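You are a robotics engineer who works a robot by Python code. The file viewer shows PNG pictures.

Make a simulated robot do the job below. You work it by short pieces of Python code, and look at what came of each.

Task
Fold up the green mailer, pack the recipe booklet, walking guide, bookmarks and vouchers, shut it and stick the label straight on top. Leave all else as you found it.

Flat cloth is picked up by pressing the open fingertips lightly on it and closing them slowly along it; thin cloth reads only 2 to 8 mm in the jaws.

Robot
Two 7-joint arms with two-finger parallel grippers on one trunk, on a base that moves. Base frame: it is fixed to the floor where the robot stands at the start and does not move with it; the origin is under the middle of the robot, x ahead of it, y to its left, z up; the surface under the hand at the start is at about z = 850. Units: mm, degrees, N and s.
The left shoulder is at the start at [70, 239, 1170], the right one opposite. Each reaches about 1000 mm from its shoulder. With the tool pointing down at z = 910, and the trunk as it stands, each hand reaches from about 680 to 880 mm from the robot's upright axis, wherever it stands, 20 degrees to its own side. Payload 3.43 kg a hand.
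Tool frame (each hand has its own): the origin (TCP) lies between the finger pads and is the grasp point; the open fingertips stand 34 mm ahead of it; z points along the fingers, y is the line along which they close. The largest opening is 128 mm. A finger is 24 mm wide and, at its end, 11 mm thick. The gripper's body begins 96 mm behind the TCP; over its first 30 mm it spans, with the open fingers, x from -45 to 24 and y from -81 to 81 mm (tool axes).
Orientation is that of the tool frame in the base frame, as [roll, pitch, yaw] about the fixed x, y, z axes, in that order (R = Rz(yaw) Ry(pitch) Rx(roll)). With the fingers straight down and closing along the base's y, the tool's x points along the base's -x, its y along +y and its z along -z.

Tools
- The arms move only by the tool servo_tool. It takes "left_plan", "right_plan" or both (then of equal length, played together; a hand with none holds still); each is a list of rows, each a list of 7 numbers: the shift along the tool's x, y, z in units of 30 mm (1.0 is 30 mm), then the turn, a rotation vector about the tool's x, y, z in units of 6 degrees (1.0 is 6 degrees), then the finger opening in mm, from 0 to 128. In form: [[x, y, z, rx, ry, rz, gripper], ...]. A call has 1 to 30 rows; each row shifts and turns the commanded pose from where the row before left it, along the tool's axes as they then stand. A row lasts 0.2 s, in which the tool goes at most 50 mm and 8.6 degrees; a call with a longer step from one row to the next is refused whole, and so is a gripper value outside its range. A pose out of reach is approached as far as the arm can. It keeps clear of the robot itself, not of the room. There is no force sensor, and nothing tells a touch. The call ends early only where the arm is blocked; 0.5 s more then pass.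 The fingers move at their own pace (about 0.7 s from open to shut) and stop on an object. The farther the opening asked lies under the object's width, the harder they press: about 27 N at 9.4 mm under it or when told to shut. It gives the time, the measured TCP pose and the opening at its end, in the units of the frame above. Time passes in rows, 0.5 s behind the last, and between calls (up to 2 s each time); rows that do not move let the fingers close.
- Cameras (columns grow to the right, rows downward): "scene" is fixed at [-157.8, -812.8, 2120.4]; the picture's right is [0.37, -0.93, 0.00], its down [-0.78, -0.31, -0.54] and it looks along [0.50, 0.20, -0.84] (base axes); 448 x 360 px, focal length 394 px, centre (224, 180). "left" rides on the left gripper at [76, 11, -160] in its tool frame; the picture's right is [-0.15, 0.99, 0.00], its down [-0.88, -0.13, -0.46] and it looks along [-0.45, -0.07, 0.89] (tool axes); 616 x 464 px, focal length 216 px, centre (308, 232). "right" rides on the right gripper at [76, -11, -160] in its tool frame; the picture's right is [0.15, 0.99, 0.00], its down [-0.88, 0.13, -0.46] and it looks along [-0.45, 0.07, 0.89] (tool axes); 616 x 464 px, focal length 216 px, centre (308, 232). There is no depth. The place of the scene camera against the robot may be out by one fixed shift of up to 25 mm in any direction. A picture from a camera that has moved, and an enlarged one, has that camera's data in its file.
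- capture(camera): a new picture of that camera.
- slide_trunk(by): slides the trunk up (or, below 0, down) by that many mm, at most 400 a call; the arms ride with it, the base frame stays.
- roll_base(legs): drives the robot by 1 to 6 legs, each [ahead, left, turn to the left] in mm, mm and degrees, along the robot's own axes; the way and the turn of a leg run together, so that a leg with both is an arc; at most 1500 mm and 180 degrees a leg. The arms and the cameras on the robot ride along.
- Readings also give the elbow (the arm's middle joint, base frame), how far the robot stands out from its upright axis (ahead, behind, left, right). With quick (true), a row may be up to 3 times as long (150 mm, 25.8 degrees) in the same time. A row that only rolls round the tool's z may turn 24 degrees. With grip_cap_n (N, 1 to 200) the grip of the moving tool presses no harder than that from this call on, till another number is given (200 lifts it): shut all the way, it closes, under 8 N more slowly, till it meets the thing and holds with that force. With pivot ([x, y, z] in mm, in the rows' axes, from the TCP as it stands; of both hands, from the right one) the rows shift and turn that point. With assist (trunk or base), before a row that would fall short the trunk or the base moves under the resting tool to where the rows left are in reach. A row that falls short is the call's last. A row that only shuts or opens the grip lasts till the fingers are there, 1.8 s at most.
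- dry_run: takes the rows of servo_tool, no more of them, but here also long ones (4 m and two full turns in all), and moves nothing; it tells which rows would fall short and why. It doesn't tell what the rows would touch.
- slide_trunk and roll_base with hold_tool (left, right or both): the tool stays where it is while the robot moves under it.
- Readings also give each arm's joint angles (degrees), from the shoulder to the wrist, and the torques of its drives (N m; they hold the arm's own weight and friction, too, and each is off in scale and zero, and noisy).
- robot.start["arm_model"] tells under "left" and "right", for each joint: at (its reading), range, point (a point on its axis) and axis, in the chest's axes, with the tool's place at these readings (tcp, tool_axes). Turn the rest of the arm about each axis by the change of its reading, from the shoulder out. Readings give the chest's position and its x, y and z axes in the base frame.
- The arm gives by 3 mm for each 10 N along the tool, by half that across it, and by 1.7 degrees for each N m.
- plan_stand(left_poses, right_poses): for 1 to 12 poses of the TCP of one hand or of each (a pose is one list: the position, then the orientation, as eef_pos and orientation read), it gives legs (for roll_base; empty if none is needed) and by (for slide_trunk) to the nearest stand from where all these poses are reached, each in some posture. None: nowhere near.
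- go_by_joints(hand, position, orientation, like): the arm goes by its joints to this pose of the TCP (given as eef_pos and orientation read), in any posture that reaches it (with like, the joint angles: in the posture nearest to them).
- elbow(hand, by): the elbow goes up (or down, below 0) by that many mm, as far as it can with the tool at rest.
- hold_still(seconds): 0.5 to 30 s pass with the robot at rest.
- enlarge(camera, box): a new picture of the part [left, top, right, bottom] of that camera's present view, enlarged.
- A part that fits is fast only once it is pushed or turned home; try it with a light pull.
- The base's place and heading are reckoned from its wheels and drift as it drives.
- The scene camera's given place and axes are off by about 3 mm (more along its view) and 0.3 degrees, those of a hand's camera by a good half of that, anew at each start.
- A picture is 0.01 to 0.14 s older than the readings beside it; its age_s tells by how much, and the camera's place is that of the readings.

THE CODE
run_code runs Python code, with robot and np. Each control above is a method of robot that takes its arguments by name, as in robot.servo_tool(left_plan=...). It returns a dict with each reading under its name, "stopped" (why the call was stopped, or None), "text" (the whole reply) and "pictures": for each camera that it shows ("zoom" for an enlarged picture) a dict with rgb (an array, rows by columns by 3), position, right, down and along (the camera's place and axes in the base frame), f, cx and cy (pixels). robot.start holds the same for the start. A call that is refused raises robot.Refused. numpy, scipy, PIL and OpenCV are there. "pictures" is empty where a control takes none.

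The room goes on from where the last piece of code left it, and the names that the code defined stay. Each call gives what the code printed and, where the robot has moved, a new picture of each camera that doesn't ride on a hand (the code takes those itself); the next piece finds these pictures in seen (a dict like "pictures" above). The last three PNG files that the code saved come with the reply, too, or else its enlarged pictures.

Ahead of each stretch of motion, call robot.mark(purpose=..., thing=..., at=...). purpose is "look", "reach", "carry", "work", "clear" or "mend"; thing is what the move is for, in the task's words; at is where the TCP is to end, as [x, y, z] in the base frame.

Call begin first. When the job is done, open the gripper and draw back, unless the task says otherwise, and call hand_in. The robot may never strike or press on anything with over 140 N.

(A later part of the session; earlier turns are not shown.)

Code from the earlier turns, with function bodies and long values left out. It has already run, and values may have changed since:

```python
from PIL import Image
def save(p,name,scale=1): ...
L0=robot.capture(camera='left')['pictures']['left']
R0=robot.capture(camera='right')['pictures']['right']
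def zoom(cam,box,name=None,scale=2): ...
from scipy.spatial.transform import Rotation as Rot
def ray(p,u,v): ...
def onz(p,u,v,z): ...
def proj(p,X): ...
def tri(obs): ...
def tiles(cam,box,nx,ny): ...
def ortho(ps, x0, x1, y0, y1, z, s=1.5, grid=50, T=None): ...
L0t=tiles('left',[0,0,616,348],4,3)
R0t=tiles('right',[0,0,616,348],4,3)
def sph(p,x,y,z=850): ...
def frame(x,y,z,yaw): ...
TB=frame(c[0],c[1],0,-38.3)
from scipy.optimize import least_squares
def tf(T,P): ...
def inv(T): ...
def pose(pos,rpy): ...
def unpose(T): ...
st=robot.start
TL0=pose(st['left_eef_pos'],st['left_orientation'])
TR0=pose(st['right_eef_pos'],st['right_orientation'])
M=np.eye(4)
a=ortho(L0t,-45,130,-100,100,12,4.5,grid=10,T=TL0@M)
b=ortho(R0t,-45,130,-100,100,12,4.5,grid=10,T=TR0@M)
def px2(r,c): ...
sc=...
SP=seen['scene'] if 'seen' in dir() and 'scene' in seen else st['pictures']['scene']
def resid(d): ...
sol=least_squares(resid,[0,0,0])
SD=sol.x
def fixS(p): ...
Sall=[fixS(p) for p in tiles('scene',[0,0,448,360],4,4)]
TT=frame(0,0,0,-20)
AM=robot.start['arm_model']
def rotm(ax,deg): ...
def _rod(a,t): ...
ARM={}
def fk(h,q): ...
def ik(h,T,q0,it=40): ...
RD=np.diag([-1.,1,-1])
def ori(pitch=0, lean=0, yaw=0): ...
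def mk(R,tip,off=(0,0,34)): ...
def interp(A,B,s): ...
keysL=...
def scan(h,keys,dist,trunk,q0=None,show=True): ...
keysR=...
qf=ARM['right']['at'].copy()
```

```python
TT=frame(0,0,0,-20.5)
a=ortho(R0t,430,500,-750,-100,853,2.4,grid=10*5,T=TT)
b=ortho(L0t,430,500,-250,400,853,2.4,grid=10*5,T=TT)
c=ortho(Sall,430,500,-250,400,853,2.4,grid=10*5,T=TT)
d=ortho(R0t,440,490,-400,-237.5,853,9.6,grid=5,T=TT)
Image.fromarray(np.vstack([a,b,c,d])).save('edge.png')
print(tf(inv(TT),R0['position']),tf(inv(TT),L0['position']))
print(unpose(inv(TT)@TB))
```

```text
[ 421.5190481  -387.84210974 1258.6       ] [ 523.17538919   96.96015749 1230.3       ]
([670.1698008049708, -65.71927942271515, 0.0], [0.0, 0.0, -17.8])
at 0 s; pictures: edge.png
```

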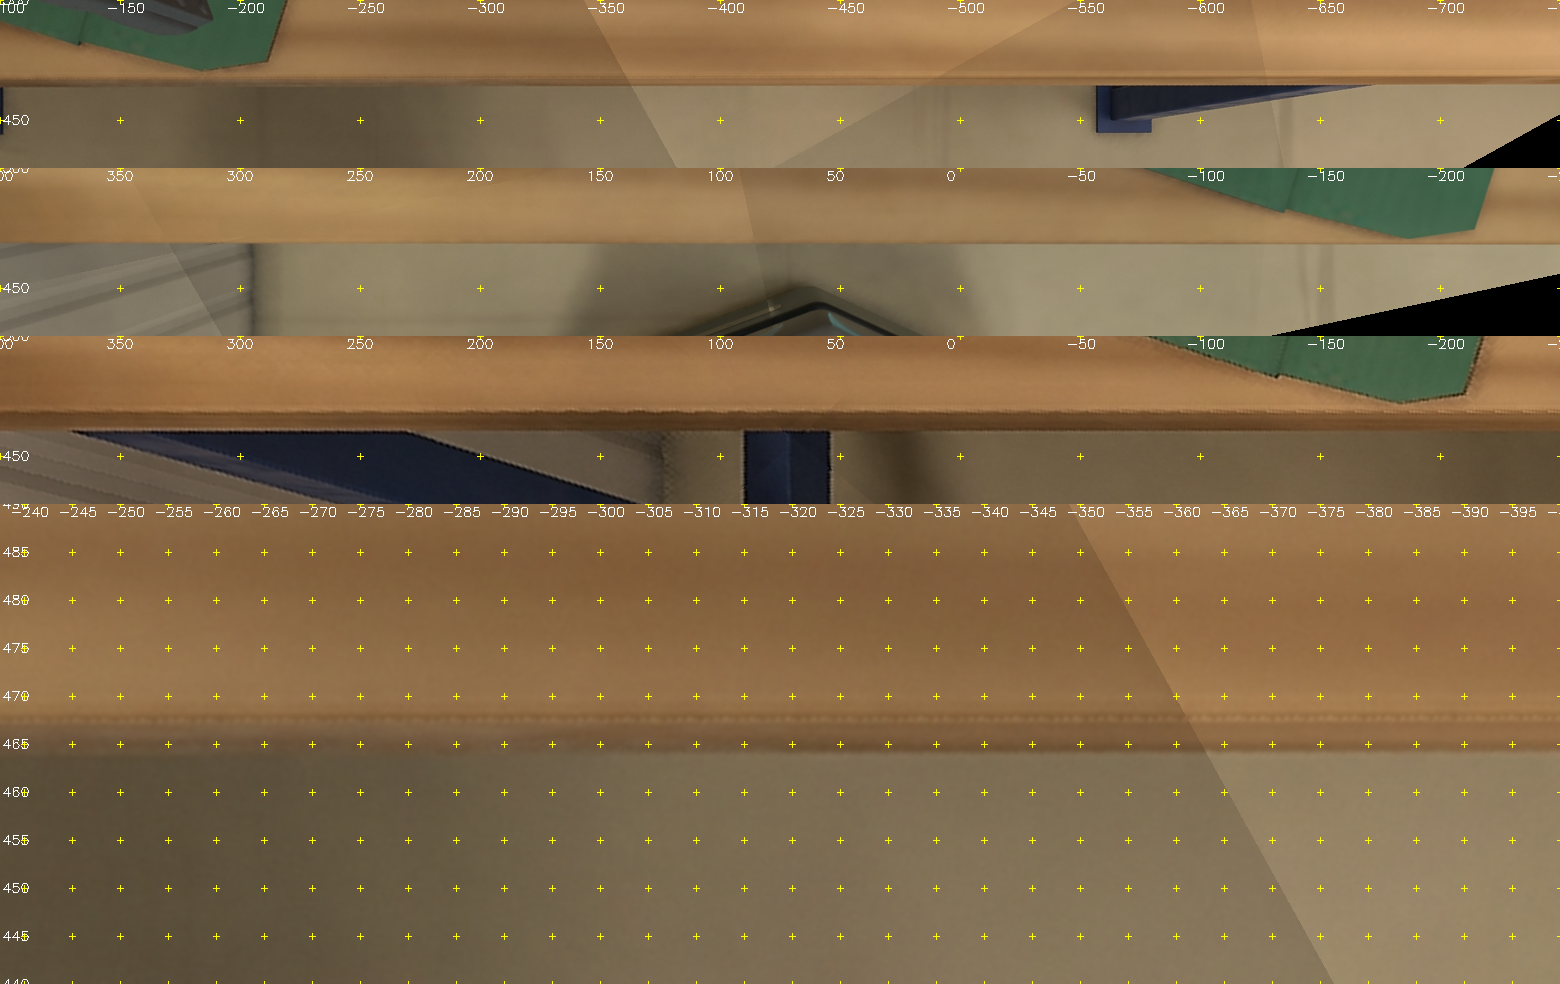

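```python
Image.fromarray(np.hstack([ortho([R0],-1200,700,-1200,900,0,0.4,grid=200),ortho(Sall,-1200,700,-1200,900,0,0.4,grid=200)])).save('floor.png')
ST=dict(robot.start); CMD={}; GR={'left':128.,'right':128.}
def meas(h): return pose(ST[h+'_eef_pos'],ST[h+'_orientation'])
def sync(hs=('left','right')):
    for h in hs: CMD[h]=meas(h)
sync()
def upd(r):
    global ST; ST=r; return r
def rows_of(T0,Ts,gs):
    rows=[];P=T0
    for T,g in zip(Ts,gs):
        d=P[:3,:3].T@(T[:3,3]-P[:3,3])/30; w=np.degrees(Rot.from_matrix(P[:3,:3].T@T[:3,:3]).as_rotvec())/6
        rows.append([float(x) for x in d]+[float(x) for x in w]+[float(np.clip(g,0,128))]);P=T
    return rows
def dist(A,B): return np.linalg.norm(A[:3,3]-B[:3,3]),np.degrees(Rot.from_matrix(A[:3,:3].T@B[:3,:3]).magnitude())
def way(T0,W,v=40,w=7.5,n=None,rnd=0.35,ease=True):
    "flowing path through the waypoints W (corners rounded); gives one pose a row"
    K=[T0]+list(W); D=[]
    if len(K)>2 and rnd>0:
        cur=K[0]
        for i in range(1,len(K)-1):
            la=max(dist(K[i-1],K[i])[0],1e-6);lb=max(dist(K[i],K[i+1])[0],1e-6);r=rnd*min(la,lb)
            A=interp(K[i],K[i-1],r/la);B=interp(K[i],K[i+1],r/lb)
            D+=[interp(cur,A,s) for s in np.linspace(0,1,12)[:-1]]
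            D+=[interp(interp(A,K[i],s),interp(K[i],B,s),s) for s in np.linspace(0,1,9)[:-1]];cur=B
        D+=[interp(cur,K[-1],s) for s in np.linspace(0,1,12)]
    else:
        D=K
    c=[0]
    for A,B in zip(D[:-1],D[1:]):
        a,b=dist(A,B);c.append(c[-1]+max(a/v,b/w,1e-6))
    c=np.array(c)
    if n is None: n=max(1,int(np.ceil(c[-1]+(1.2 if ease and c[-1]>1.5 else 0))))
    wt=np.ones(n)
    if ease and n>=4: wt[0]=.55;wt[-1]=.4
    out=[]
    for s in np.cumsum(wt)/wt.sum()*c[-1]:
        i=min(np.searchsorted(c,s)-1,len(D)-2);i=max(i,0);out.append(interp(D[i],D[i+1],min(1,(s-c[i])/(c[i+1]-c[i]))))
    return out
def _prep(L,R,gl,gr):
    P={};G={};n=max(len(L or []),len(R or []))
    for h,Ts,g in (('left',L,gl),('right',R,gr)):
        if not Ts: continue
        Ts=list(Ts)+[Ts[-1]]*(n-len(Ts))
        if g is None: g=GR[h]
        g=[g]*n if np.isscalar(g) else list(g)+[g[-1]]*(n-len(g))
        P[h]=Ts;G[h]=g
    return P,G,n
def dry(L=None,R=None,gl=None,gr=None):
    P,G,n=_prep(L,R,gl,gr)
    idx=list(range(n)) if n<=30 else sorted(set(np.linspace(0,n-1,30).round().astype(int)))
    r=robot.dry_run(**{h+'_plan':rows_of(CMD[h],[P[h][i] for i in idx],[G[h][i] for i in idx]) for h in P}); print('DRY',n,r['text'][:700]); return r
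def report(F=None):
    for h in ('left','right'):
        M=meas(h); e=M[:3,3]-CMD[h][:3,3]; Fi=inv(F) if F is not None else np.eye(4)
        er=np.degrees(Rot.from_matrix(M[:3,:3]@CMD[h][:3,:3].T).as_rotvec())
        print(h,'tip',tf(Fi@M,[0,0,34]).round(1),'err',(Fi[:3,:3]@e).round(1),'rot',(Fi[:3,:3]@er).round(1),'gap',ST[h+'_finger_gap'],'q',np.round(ST[h+'_joint angles']).astype(int).tolist())
def go(L=None,R=None,gl=None,gr=None,F=None,**kw):
    P,G,n=_prep(L,R,gl,gr)
    k=int(np.ceil(n/30));m=int(np.ceil(n/k))
    for a in range(0,n,m):
        r=upd(robot.servo_tool(**{h+'_plan':rows_of(CMD[h],P[h][a:a+m],G[h][a:a+m]) for h in P},**kw))
        for h in P: CMD[h]=P[h][a:a+m][-1];GR[h]=G[h][a:a+m][-1]
        ex=[l for l in r['text'].split('\n') if l.split(':')[0] not in r and l.strip()]
        if ex: print('MSG',ex)
        if r['stopped']: print('STOPPED',r['stopped']);break
    report(F if F is not None else globals().get('FB')); return r
def mark(p,t,T): robot.mark(purpose=p,thing=t,at=[float(round(x,1)) for x in (T[:3,3] if np.ndim(T)==2 else T)])
```

```text
at 0 s; pictures: floor.png
```

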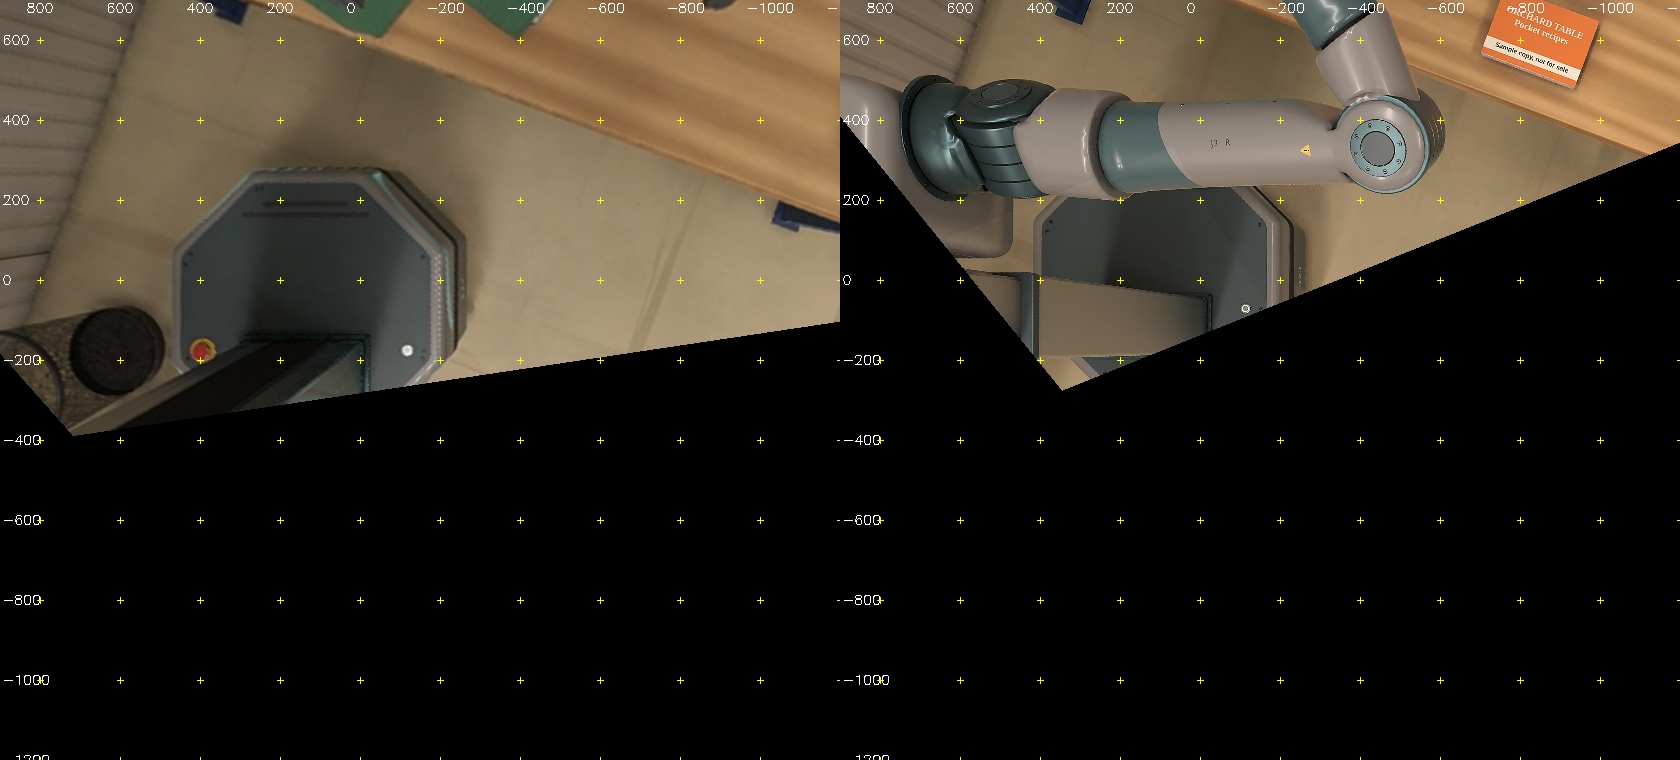

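```python
tgt=tf(TT,[-100,-215,0])[:2]; x0,y0,h0=ST['robot x, y, heading']; dth=-20.5-h0
d=rotm([0,0,1],-(h0+dth/2))[:2,:2]@(tgt-[x0,y0]); d/=np.sinc(np.radians(dth)/2/np.pi)
print(tgt,d,dth)
FB=TB.copy(); FB[2,3]=853
mark('reach','green mailer',tf(FB,[0,50,37]))
r=upd(robot.roll_base(legs=[[float(d[0]),float(d[1]),float(dth)]])); print(r['text']); sync()
L1t=tiles('left',[0,0,616,348],4,3); R1t=tiles('right',[0,0,616,348],4,3)
Image.fromarray(ortho(L1t,-200,250,-320,320,856,2.5,T=TB)).save('oL.png')
Image.fromarray(ortho(R1t,400,800,-900,-200,853,2,T=TT)).save('oR.png')
```

```text
[-168.9618059  -166.36378256] [-136.00248693 -194.29222414] -20.4
t: 2.5
left_eef_pos: [358.7, -471.3, 1070.0]
left_orientation: [179.9, -0.2, 159.4]
left_finger_gap: 128.0
left_joint angles: [98.8, 1.0, -80.9, 76.9, 96.6, -100.9, 77.2]
left_joint torques: [22.68, 0.85, 10.03, -0.76, -0.19, 0.13, -0.35]
left_elbow: [371.4, -137.5, 1240.4]
right_eef_pos: [-30.2, -749.9, 1098.2]
right_orientation: [180.0, -0.1, 159.3]
right_finger_gap: 127.7
right_joint angles: [43.4, 97.8, -16.9, 127.8, -68.5, 107.0, -143.0]
right_joint torques: [4.72, 12.98, 10.97, -1.33, -0.04, -0.23, -0.19]
right_elbow: [-347.0, -805.2, 1225.6]
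trunk travel left (down, up): [-650.0, 290.0]
robot x, y, heading: [-166.2, -160.4, -20.8]
stands out: [649.0, 299.0, 300.0, 746.0]
chest position: [-165.6, -167.7, 1169.0]
chest axes: [[0.9353, -0.3537, -0.0035], [0.3537, 0.9353, 0.002], [0.0026, -0.0031, 1.0]]
at 3 s; pictures: scene, oL.png, oR.png
```

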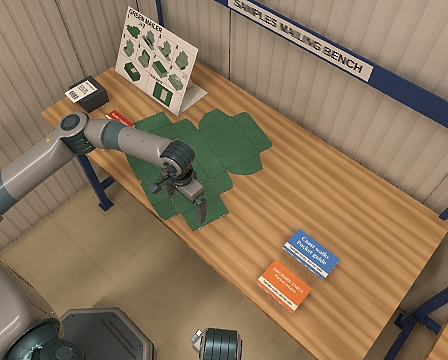

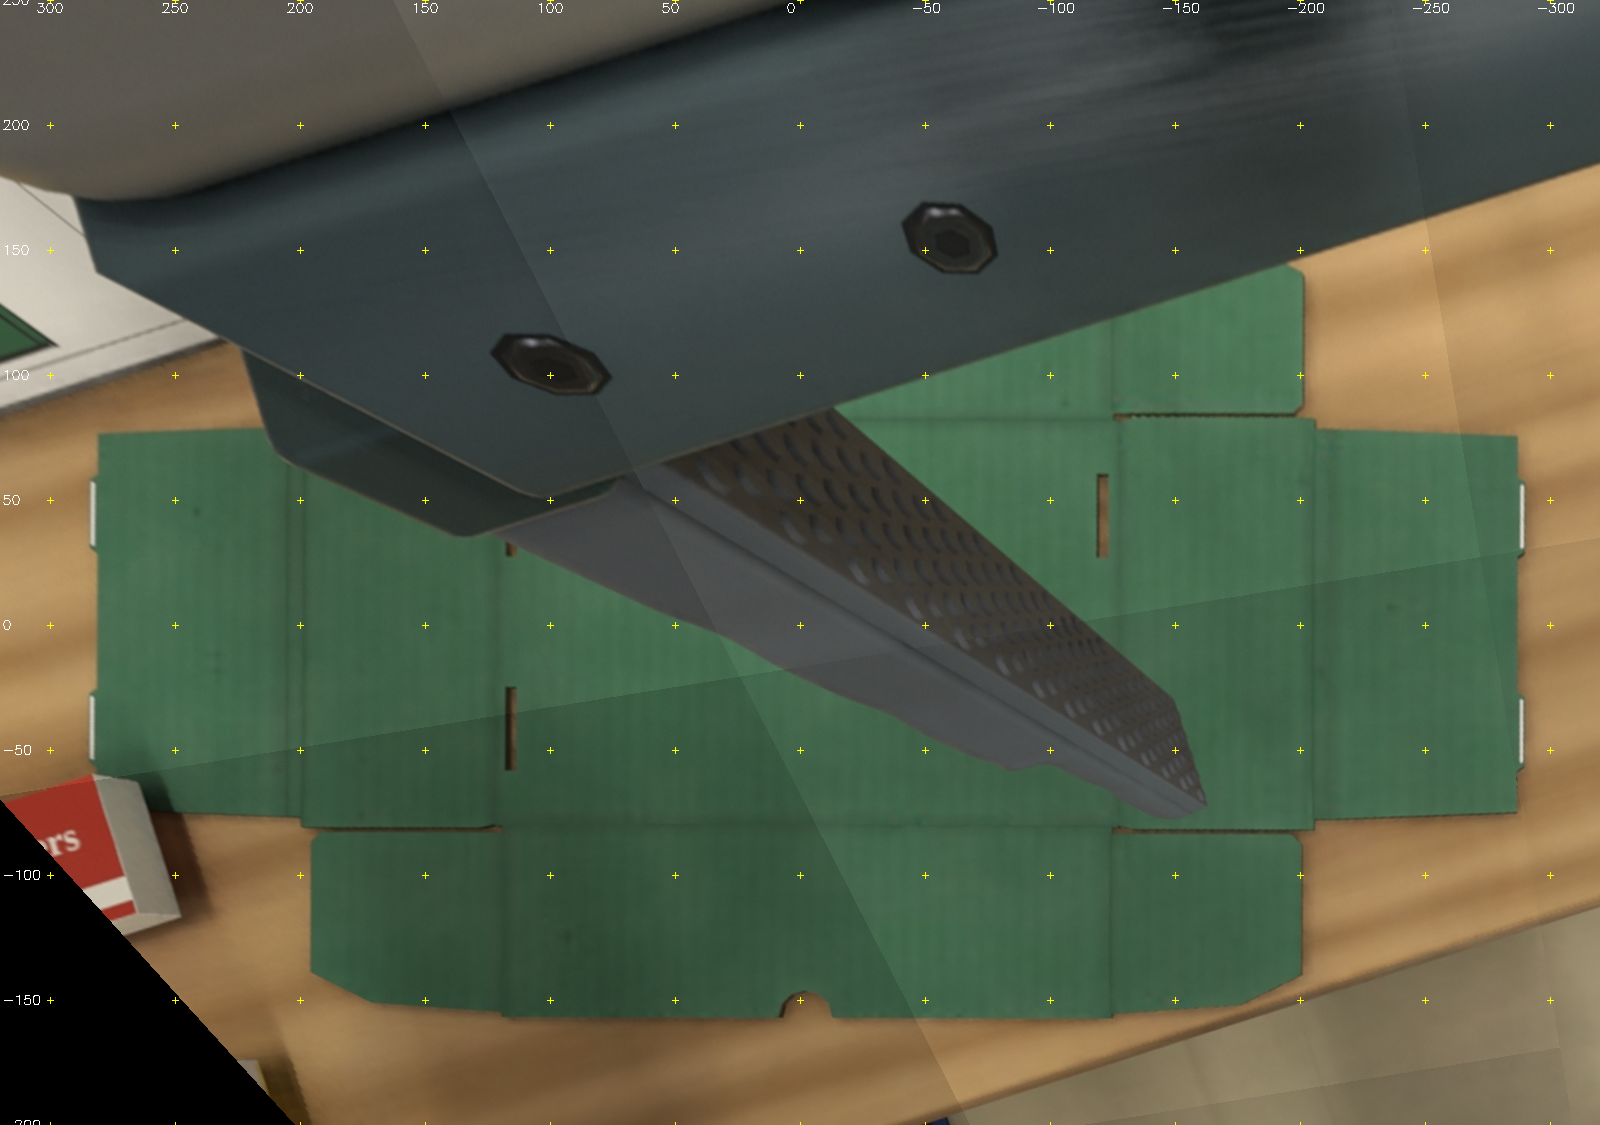

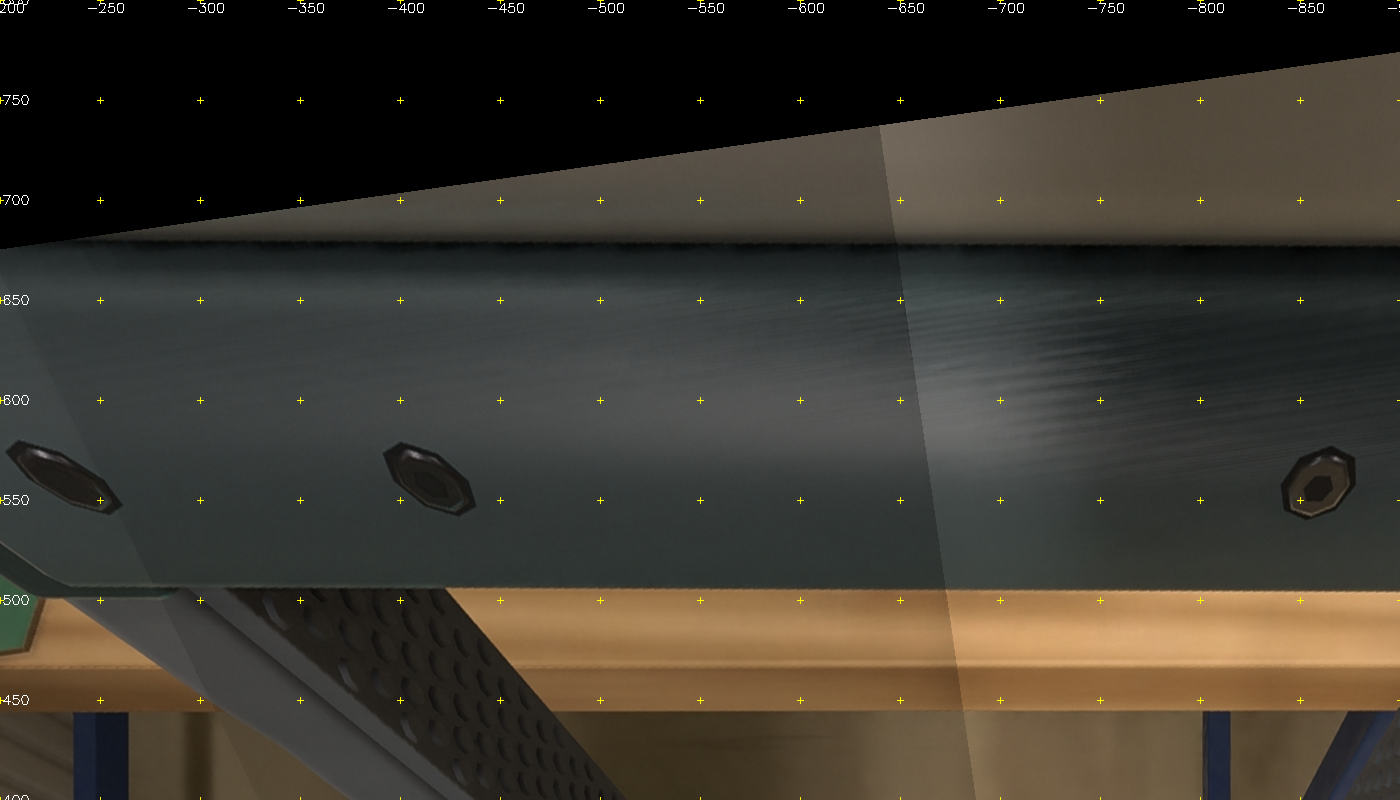

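```python
S1=[fixS(p) for p in tiles('scene',[40,60,160,156],2,2)]
TB=TB@frame(1,-2,0,0); FB=TB.copy(); FB[2,3]=853
A=FB@mk(ori(),[0,50,70]); B=FB@mk(ori(),[0,50,12]); C=FB@mk(ori(),[0,50,-0.5])
Lp=way(CMD['left'],[A,B],v=42,rnd=0.7)+way(B,[C],n=3)
dry(L=Lp,gl=110)
mark('reach','green mailer',C)
r=go(L=Lp,gl=110); print(r['text'])
```

```text
DRY 15 every row is in reach
left tip [-0.1 49.3  0.5] err [-0.1 -0.9  1. ] rot [ 0.2 -0.1  0. ] gap 110.0 q [85, 20, -86, 54, 84, -89, 16]
right tip [-218.4 -747.9  211.4] err [-0.2 -0.4  0.2] rot [0. 0. 0.] gap 127.7 q [44, 98, -18, 128, -69, 107, -143]
t: 6.6
left_eef_pos: [634.6, -259.8, 887.5]
left_orientation: [179.8, 0.1, 141.7]
left_finger_gap: 110.0
left_joint angles: [84.6, 19.8, -85.6, 53.6, 84.2, -88.8, 15.9]
left_joint torques: [25.85, 1.08, 8.88, 1.72, -0.3, 0.02, -0.38]
left_elbow: [409.0, -3.9, 1135.4]
right_eef_pos: [-30.6, -750.1, 1098.4]
right_orientation: [180.0, -0.1, 159.3]
right_finger_gap: 127.7
right_joint angles: [44.5, 97.8, -18.3, 127.7, -68.6, 106.9, -143.2]
right_joint torques: [4.3, 12.15, 11.85, -1.67, -0.09, -0.16, -0.1]
right_elbow: [-348.1, -805.7, 1225.7]
left joints allow a turn about the tool's z of: [180.0, -160.0]
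trunk travel left (down, up): [-650.0, 290.0]
robot x, y, heading: [-166.2, -160.4, -20.8]
stands out: [839.0, 299.0, 428.0, 745.0]
chest position: [-164.1, -165.7, 1169.9]
chest axes: [[0.9353, -0.3538, -0.0035], [0.3538, 0.9353, 0.0014], [0.0028, -0.0026, 1.0]]
at 7 s; pictures: scene, 101_zoom.png, 102_zoom.png, 103_zoom.png
```

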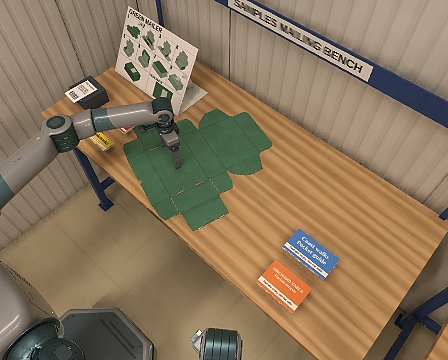

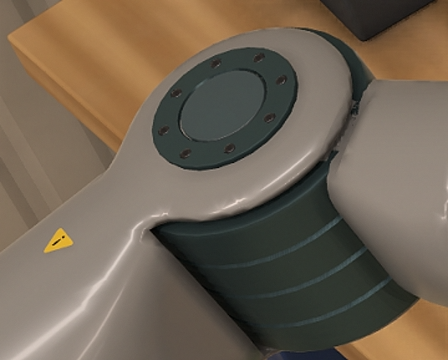

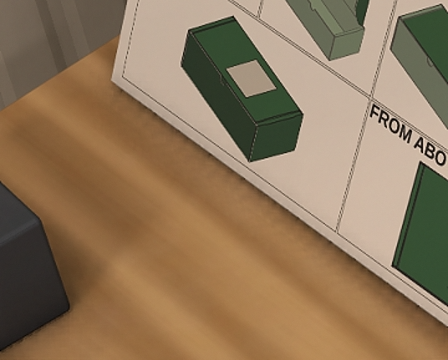

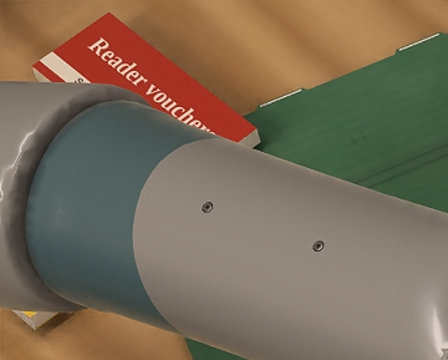

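```python
L2t=tiles('left',[0,0,616,348],4,3)
Image.fromarray(ortho(L2t,-170,100,-200,300,856,3,T=TB)).save('oL.png')
u,v=proj(fixS(seen['scene']),tf(FB,[0,-10,10])); zoom('scene',[int(u-25),int(v-25),int(u+25),int(v+15)],'z1.png',2)
```

```text
at 7 s; pictures: oL.png, z1.png
```

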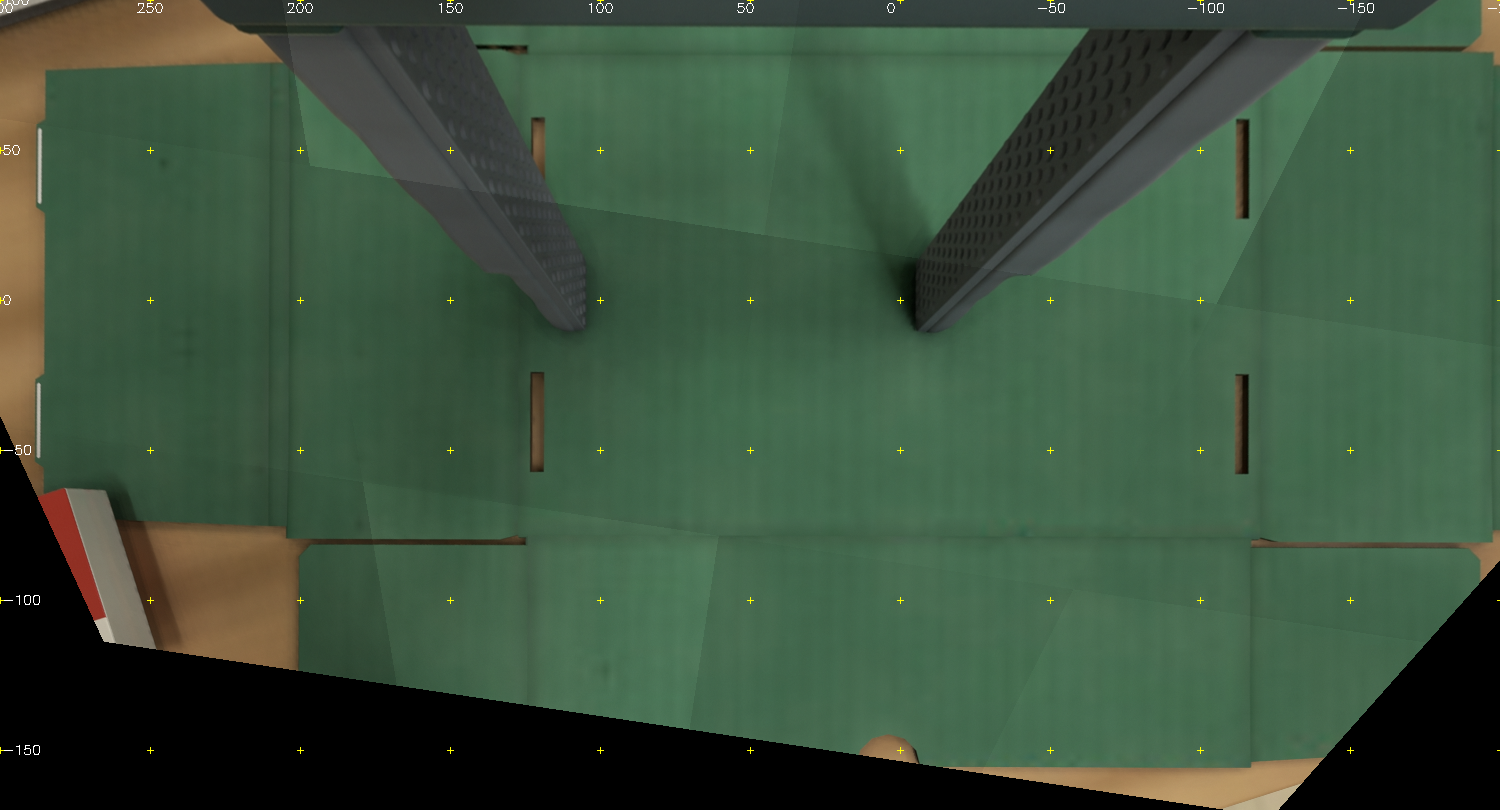

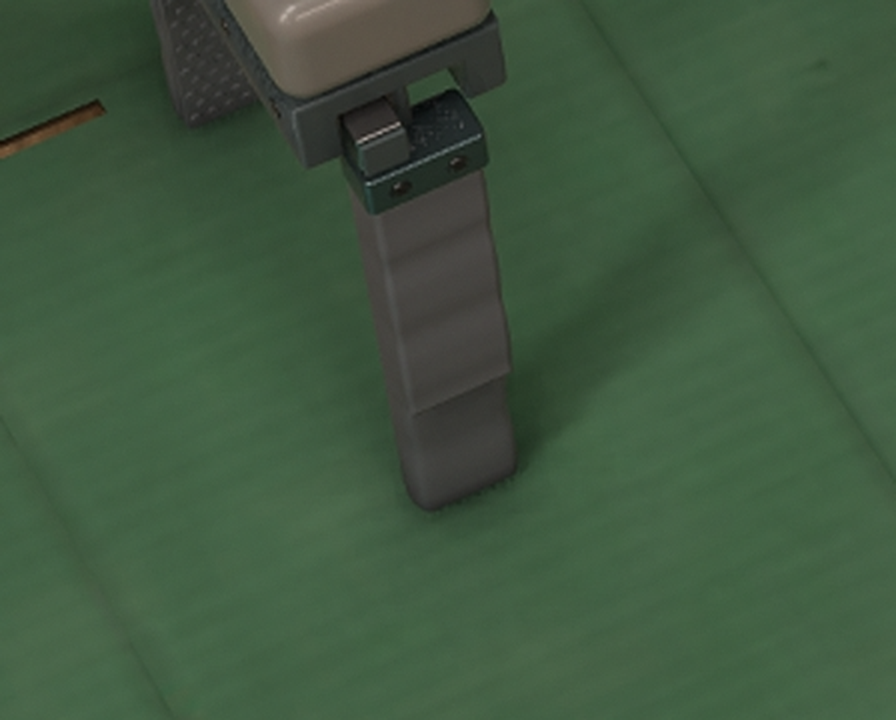

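```python
C=FB@mk(ori(),[0,50,-4.5])
mark('work','green mailer',C)
r=go(L=way(CMD['left'],[C],n=2)); print(r['left_joint torques'],r['chest position'])
```

```text
left tip [ 0.6 50.3  0.1] err [0.5 0.3 4.6] rot [ 0.1 -0.2  0. ] gap 110.1 q [84, 20, -86, 54, 84, -89, 16]
right tip [-218.5 -749.2  212. ] err [-0.3 -1.7  0.8] rot [0. 0. 0.] gap 127.7 q [44, 98, -18, 128, -69, 107, -143]
[22.85, 1.64, 7.18, 0.82, -0.3, -0.25, -0.53] [-164.5, -165.8, 1170.0]
at 7 s; pictures: scene
```

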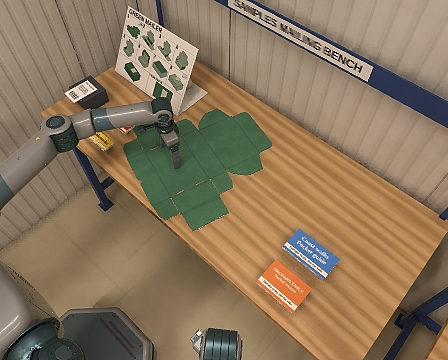

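```python
ZT=850.2
FB=TB@frame(0.6,2.8,0,0); FB[2,3]=ZT
FW=TT@frame(526.5,-215,0,0); FW[2,3]=ZT
H=inv(FB)@CMD['left']; print(unpose(H))
mid=FB.copy(); mid[:3,3]+=TT[:3,:3]@[-10,-75,0]
Lp=[T@H for T in way(FB,[mid,FW],v=22,w=3,rnd=0.6)]
UP=(-12,0,34)
Rpre=FW@mk(ori(42),[-180,-60,-22],UP)
Rp=way(CMD['right'],[Rpre],n=len(Lp)+2)
print(len(Lp),dist(Rp[3],Rp[4]))
dry(L=Lp,R=Rp,gr=60)
def front_tip(th,pitch=42):
    # upper tip edge of the fingers so that they carry the front wall at angle th
    t=np.radians(th); h=np.array([-np.cos(t),np.sin(t)]); m=np.array([np.sin(t),np.cos(t)]); O=np.array([-81.5,1.5])
    f=np.array([np.sin(np.radians(pitch)),-np.cos(np.radians(pitch))]); d=20
    if th<90-pitch: return O+77*h-1.5*m+d*f
    return O+57*h-1.5*m
fr=[FW@mk(ori(42),[front_tip(t)[0],-60,front_tip(t)[1]],UP) for t in range(-5,126,10)]
dry(L=Lp,R=Rp+fr,gr=60)
```

```text
([-0.6000000000000227, 47.20000000000002, 32.299999999999955], [180.0, 0.0, 180.0])
12 (np.float64(39.54100739262629), np.float64(3.2510002693519557))
DRY 14 right hand would fall short: row 4, 5, 6, 7, 8, 9, 10, 11, 12, 13, 14 (row 4: joint 4 at its end (1 is at the shoulder); short by 25.0 mm and 2.0 degrees; the last pose is in reach with the trunk moved by 50.0 mm; with assist the robot looks for a place from which the rows are in reach)
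DRY 28 right hand would fall short: row 4, 5, 6, 7, 8, 9, 10, 11, 12, 13, 14 (row 4: joint 4 at its end (1 is at the shoulder); short by 25.0 mm and 2.0 degrees; another posture of the arm reaches the last pose; with assist the robot looks for a place from which the rows are in reach)
at 7 s; pictures: scene
```

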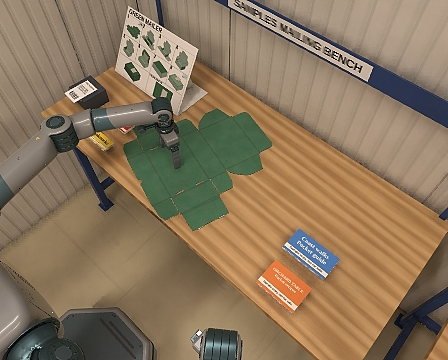

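```python
for pit,yy in ((42,-60),(35,-60),(30,-60),(35,-90)):
    Rpre=FW@mk(ori(pit),[-178,yy,-24],UP)
    Rm=FW@mk(ori(8),[-205,-300,20],UP)
    Rp=way(CMD['right'],[Rm,Rpre],n=14,rnd=0.8)
    fr=[FW@mk(ori(pit),[front_tip(t,pit)[0],yy,front_tip(t,pit)[1]],UP) for t in range(-5,126,10)]
    print(pit,yy,max(dist(a,b)[0] for a,b in zip(Rp[:-1],Rp[1:]))); dry(L=Lp,R=Rp+fr,gr=60)
```

```text
42 -60 40.47164456141275
DRY 28 right hand would fall short: row 6, 7, 8, 9, 10, 11, 12, 13, 14 (row 6: joint 4 at its end (1 is at the shoulder); short by 31.0 mm and 2.0 degrees; another posture of the arm reaches the last pose; with assist the robot looks for a place from which the rows are in reach)
35 -60 40.38832007847008
DRY 28 right hand would fall short: row 6, 7, 8, 9, 10, 11, 12, 13, 14 (row 6: joint 4 at its end (1 is at the shoulder); short by 29.0 mm and 2.0 degrees; another posture of the arm reaches the last pose; with assist the robot looks for a place from which the rows are in reach)
30 -60 40.338802792242625
DRY 28 right hand would fall short: row 6, 7, 8, 9, 10, 11, 12, 13, 14 (row 6: joint 4 at its end (1 is at the shoulder); short by 21.0 mm and 1.0 degrees; another posture of the arm reaches the last pose; with assist the robot looks for a place from which the rows are in reach)
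35 -90 38.32134153491698
DRY 28 right hand would fall short: row 6, 7, 8, 9, 10, 11, 12, 13, 14 (row 6: joint 4 at its end (1 is at the shoulder); short by 10.0 mm and 1.0 degrees; another posture of the arm reaches the last pose; with assist the robot looks for a place from which the rows are in reach)
at 7 s; pictures: scene
```

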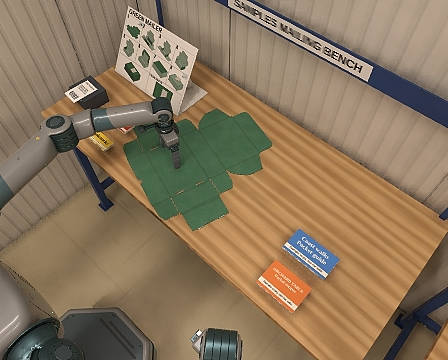

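```python
q=ARM['right']['at'].copy(); q[3]=144; T,P,A=fk('right',q); print('min dist',np.linalg.norm(P[5]-P[1])); q[3]=2; T,P,A=fk('right',q); print('max',np.linalg.norm(P[5]-P[1]))
def chest():
    C=np.eye(4);C[:3,:3]=np.array(ST['chest axes']).T;C[:3,3]=ST['chest position'];return C
sh={h:tf(chest(),ARM[h]['pt'][1]) for h in ARM}; print({h:tf(inv(FW),sh[h]).round() for h in sh})
for pit,yy in ((35,-40),(30,-40),(28,-50)):
    Rpre=FW@mk(ori(pit),[-176,yy,-24],UP)
    Rm=FW@mk(ori(0),[-150,-330,70],UP);Rm2=FW@mk(ori(12),[-185,-120,40],UP)
    Rp=way(CMD['right'],[Rm,Rm2,Rpre],n=17,rnd=0.5)
    fr=[FW@mk(ori(pit),[front_tip(t,pit)[0],yy,front_tip(t,pit)[1]],UP) for t in range(-5,126,12)]
    print(pit,yy,max(dist(a,b)[0] for a,b in zip(Rp[:-1],Rp[1:])),[int(np.linalg.norm(tf(T,[0,0,-236])-sh['right'])) for T in Rp+fr]); dry(L=Lp,R=Rp+fr,gr=60)
```

```text
min dist 310.97995899278243
max 766.0831752419666
{'left': array([-555.,  244.,  320.]), 'right': array([-557., -235.,  320.])}
35 -40 35.90220641140779 [402, 393, 388, 386, 387, 387, 383, 376, 365, 352, 339, 330, 321, 312, 309, 314, 319, 339, 333, 330, 331, 336, 343, 351, 359, 369, 379, 390]
DRY 28 every row is in reach
30 -40 35.301016204754355 [402, 394, 388, 386, 387, 387, 384, 377, 367, 354, 341, 332, 324, 319, 317, 322, 327, 348, 342, 341, 343, 348, 356, 365, 374, 384, 394, 405]
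DRY 28 every row is in reach
28 -50 34.7821151184559 [402, 394, 389, 386, 387, 387, 384, 378, 369, 356, 343, 333, 326, 320, 318, 321, 325, 346, 341, 340, 342, 348, 356, 366, 376, 386, 396, 407]
DRY 28 every row is in reach
at 7 s; pictures: scene
```

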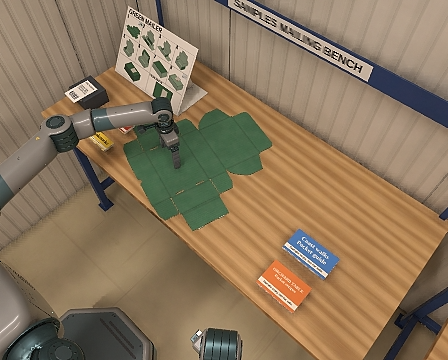

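```python
Rpre=FW@mk(ori(33),[-176,-40,-24],UP)
Rp=way(CMD['right'],[Rm,Rm2,Rpre],n=17,rnd=0.5)
Lp=[T@H for T in way(FB,[mid,FW],n=14,rnd=0.6)]
mark('carry','green mailer',Lp[-1])
FB=FW.copy()
r=go(L=Lp,R=Rp,gr=60)
Lt=tiles('left',[0,0,616,348],4,3); Rt=tiles('right',[0,0,616,348],4,3)
Image.fromarray(ortho(Lt,-170,100,-250,320,3,2.7,T=FB)).save('oL.png')
Image.fromarray(ortho(Rt,-200,150,-320,250,3,2.7,T=FB)).save('oR.png')
```

```text
left tip [-1.5 49.9  2.1] err [-1.1  2.8  3.8] rot [-0.1 -0.3 -0.2] gap 110.0 q [83, 20, -87, 92, 83, -91, 71]
right tip [-184.9  -39.9  -27.7] err [1.2 0.2 2.8] rot [-0.  -0.  -0.3] gap 59.5 q [85, 12, -113, 142, -136, 102, -47]
at 12 s; pictures: scene, oL.png, oR.png
```

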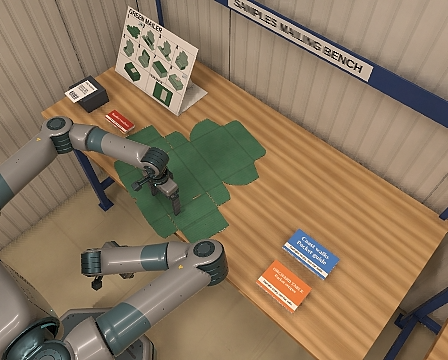

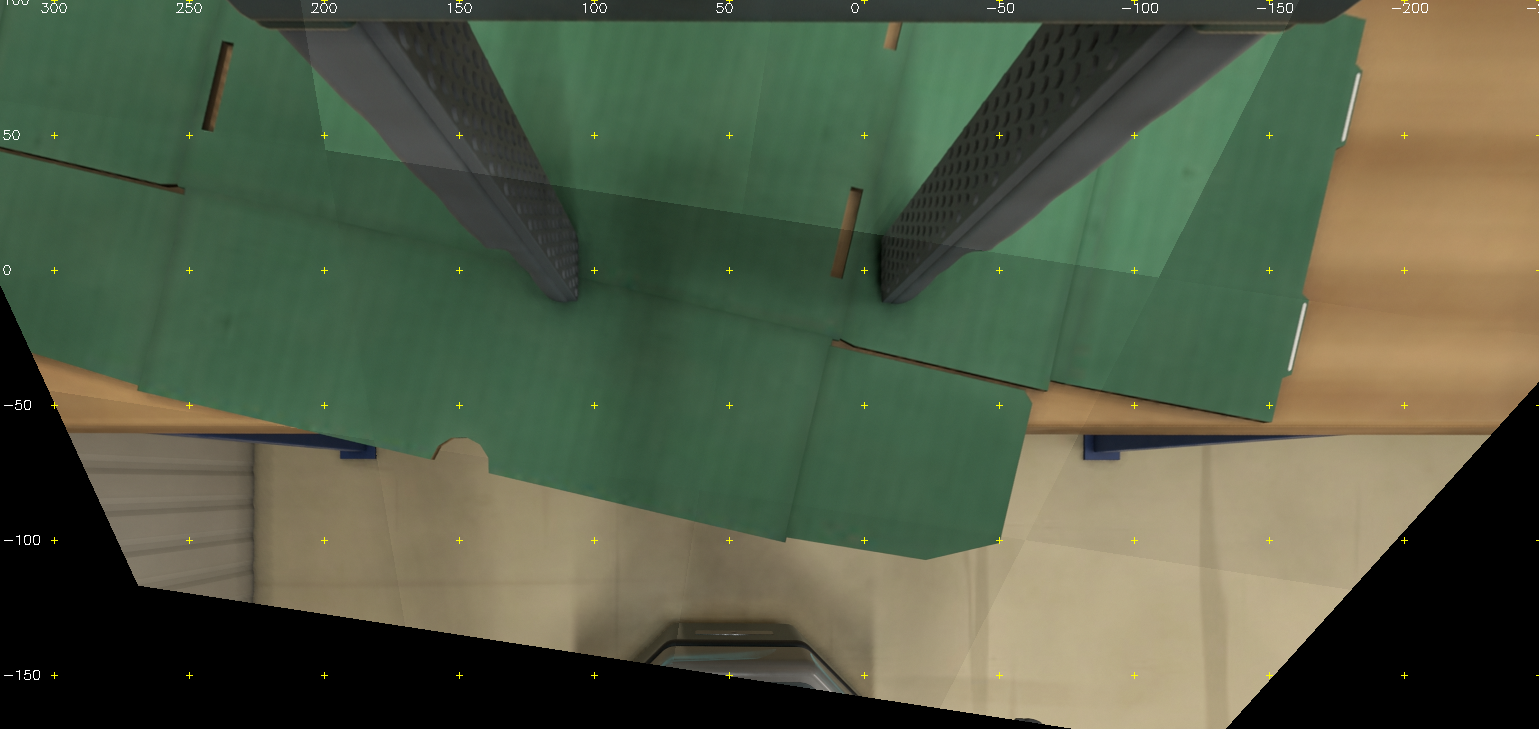

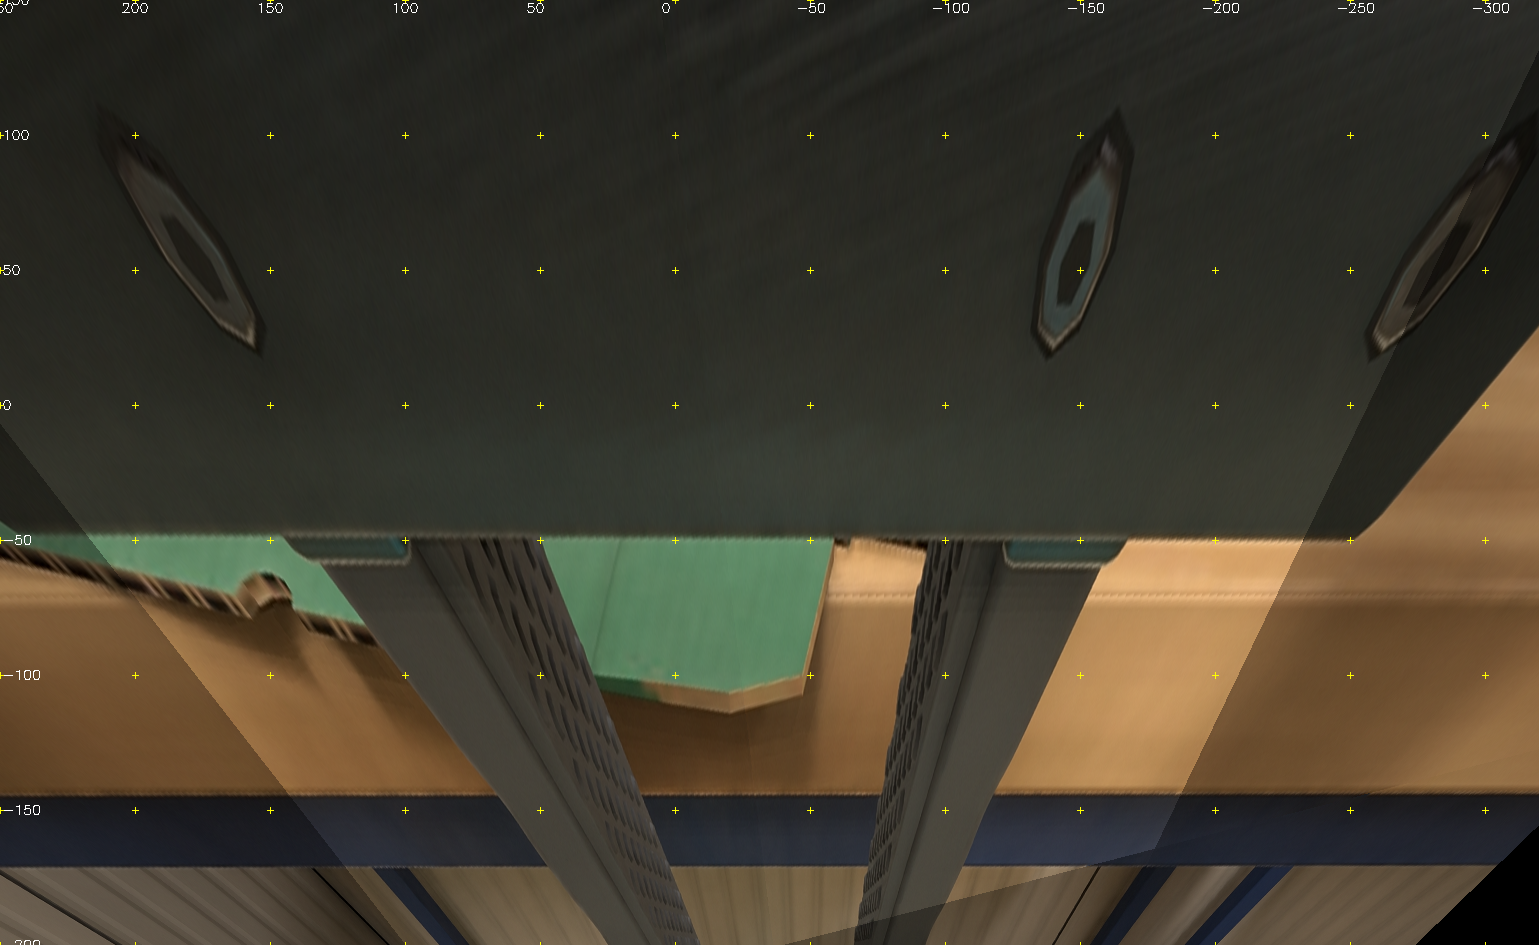

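```python
FB=FW@frame(81,113,0,-13.05)
A=FW@mk(ori(),[5,55,22]); B=FB@mk(ori(),[0,50,20]); C0=FB@mk(ori(),[0,50,4]); C=FB@mk(ori(),[0,50,-7])
mark('mend','green mailer',C)
Lp=way(CMD['left'],[A,B,C0],v=35,rnd=0.5)+way(C0,[C],n=3)
r=go(L=Lp); print(r['left_joint torques'])
H=inv(FB)@CMD['left']
F1=interp(FB,FW,0.25)
mark('carry','green mailer',FW@H)
r=go(L=[T@H for T in way(FB,[F1],n=4)],F=F1); print(r['left_joint torques'])
Lt=tiles('left',[0,0,616,348],4,3)
Image.fromarray(ortho(Lt,-170,100,-250,320,3,2.7,T=F1)).save('oL.png')
```

```text
left tip [-1.3 52.3  3.1] err [-1.5  2.3 10.1] rot [-0.  -0.2 -0.1] gap 109.8 q [85, 26, -87, 75, 85, -89, 36]
right tip [-227.7 -208.6  -26.9] err [-2.1  0.9  3.6] rot [-0.1 -0.  -0.3] gap 59.5 q [86, 12, -112, 143, -136, 102, -47]
[14.74, -0.9, 5.72, 0.11, -0.73, 1.23, -0.5]
left tip [-0.3 53.2  2.5] err [-0.6  3.2  9.5] rot [-0.  -0.5 -0. ] gap 109.8 q [84, 25, -87, 80, 84, -90, 45]
right tip [-223.3 -163.2  -27.8] err [-1.4  1.9  2.7] rot [-0.1 -0.  -0.3] gap 59.5 q [86, 12, -112, 143, -136, 103, -47]
[12.3, -1.92, 4.73, 3.01, 1.17, 0.1, -0.42]
at 15 s; pictures: scene, oL.png
```

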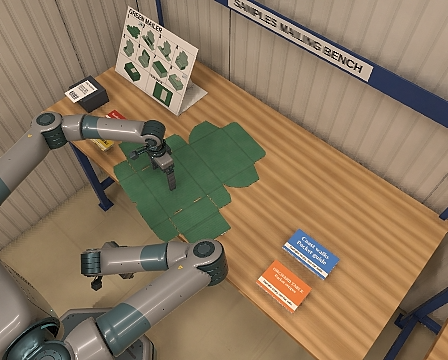

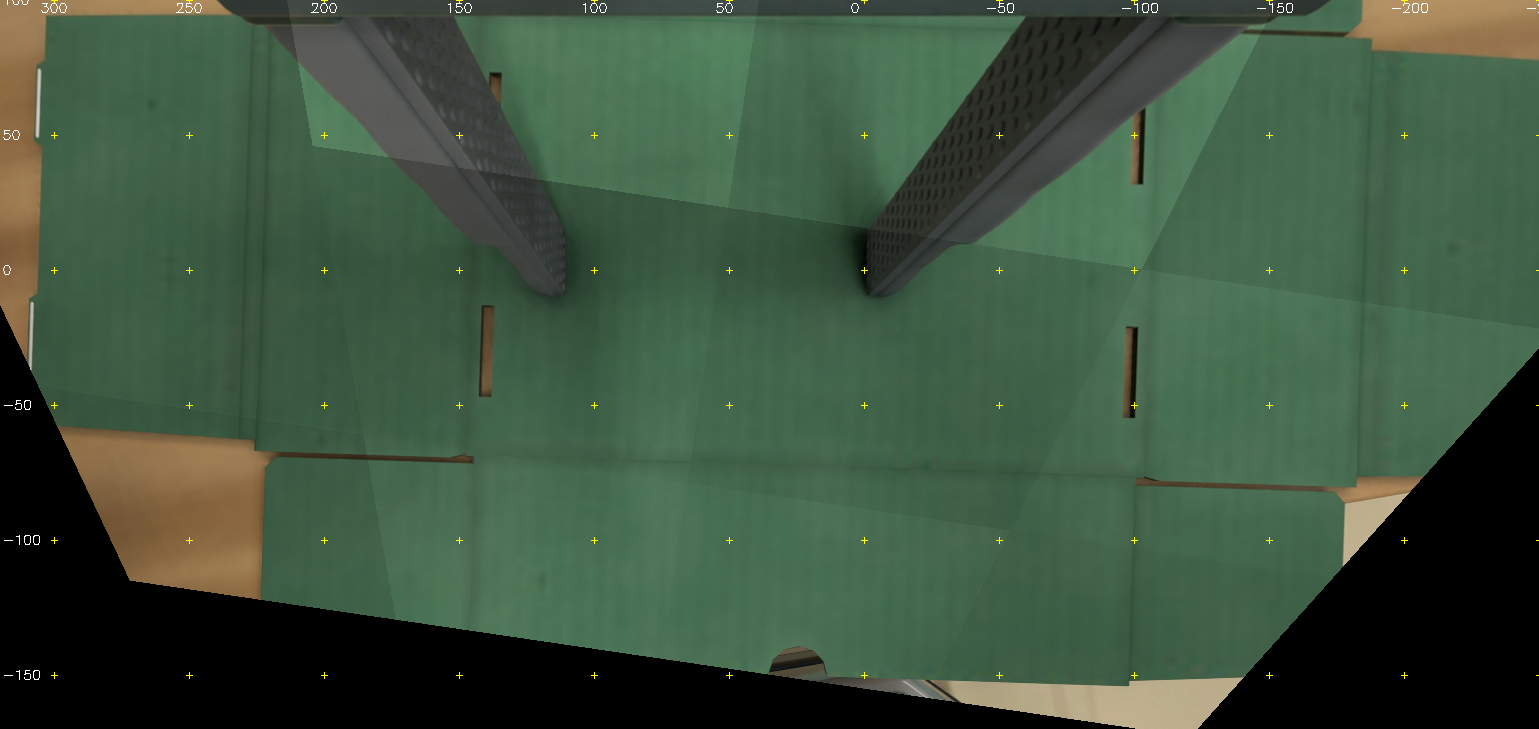

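```python
FB=F1@frame(7.6,19.0,0,-1.87); print(unpose(inv(FW)@FB)); report(FB)
pit=33; yy=-75
def fpose(t): p=front_tip(t,pit); return FB@mk(ori(pit),[p[0],yy,p[1]],UP)
ths=[0,8,18,29,40,51,62,73,84,94,103,109,112]
fr=[fpose(t) for t in ths]
print([front_tip(t,pit).round().tolist() for t in ths])
pre=FB@mk(ori(pit),[-152,yy,-25],UP)
Rp1=way(CMD['right'],[pre],v=35)
dry(R=Rp1+fr)
```

```text
([71.46927780508372, 102.18149687598397, 0.0], [0.0, 0.0, -11.6575])
left tip [-9.  34.   2.5] err [-0.7  3.2  9.5] rot [ 0.  -0.5 -0. ] gap 109.8 q [84, 25, -87, 80, 84, -90, 45]
right tip [-224.9 -189.6  -27.8] err [-1.4  1.8  2.7] rot [-0.1 -0.  -0.3] gap 59.5 q [86, 12, -112, 143, -136, 103, -47]
[[-148.0, -17.0], [-147.0, -6.0], [-144.0, 7.0], [-139.0, 21.0], [-131.0, 33.0], [-120.0, 44.0], [-110.0, 51.0], [-100.0, 56.0], [-89.0, 58.0], [-79.0, 58.0], [-70.0, 57.0], [-64.0, 56.0], [-62.0, 55.0]]
DRY 19 every row is in reach
at 15 s; pictures: scene
```

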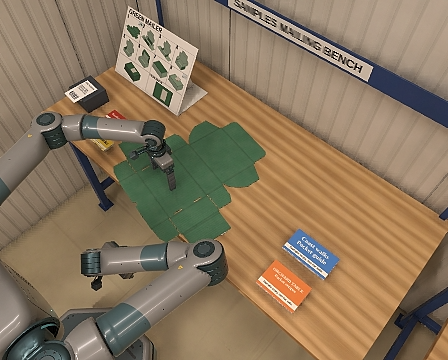

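```python
mark('work','green mailer front wall',fr[-1])
back=FB@mk(ori(pit),[-135,yy,58],UP)
r=go(R=Rp1+fr+[fr[-1]])
def sview(P,half=40,name='z1.png',scale=3):
    u,v=proj(fixS(SP),P); b=[int(max(0,u-half)),int(max(0,v-half*0.8)),int(min(448,u+half)),int(min(360,v+half*0.8))]
    p=fixS(zoom('scene',b)); 
    if name: save(p,name,scale)
    return p
p0=sview(tf(FB,[-50,0,30]),55,'z0.png',2)
mark('clear','green mailer front wall',back)
r=go(R=way(CMD['right'],[back],n=5))
p1=sview(tf(FB,[-50,0,30]),55,'z1.png',3)
Lc=robot.capture(camera='left')['pictures']['left']; save(Lc,'L.png',2)
```

```text
left tip [-8.8 33.8  2.8] err [-0.4  3.   9.8] rot [ 0.  -0.4  0.1] gap 109.8 q [84, 25, -87, 80, 84, -89, 45]
right tip [-76.3 -72.9  48.8] err [-4.5  2.   0.5] rot [-0.   0.3  0.2] gap 59.5 q [95, 6, -102, 109, -119, 91, -64]
left tip [-8.8 33.8  2.8] err [-0.4  3.   9.8] rot [ 0.  -0.4  0.1] gap 109.8 q [84, 25, -87, 80, 84, -89, 45]
right tip [-148.2  -72.4   53.6] err [-3.1  2.5  2.1] rot [-0.  -0.   0.1] gap 59.5 q [95, 2, -102, 118, -117, 98, -53]
at 21 s; pictures: scene, z0.png, z1.png, L.png
```

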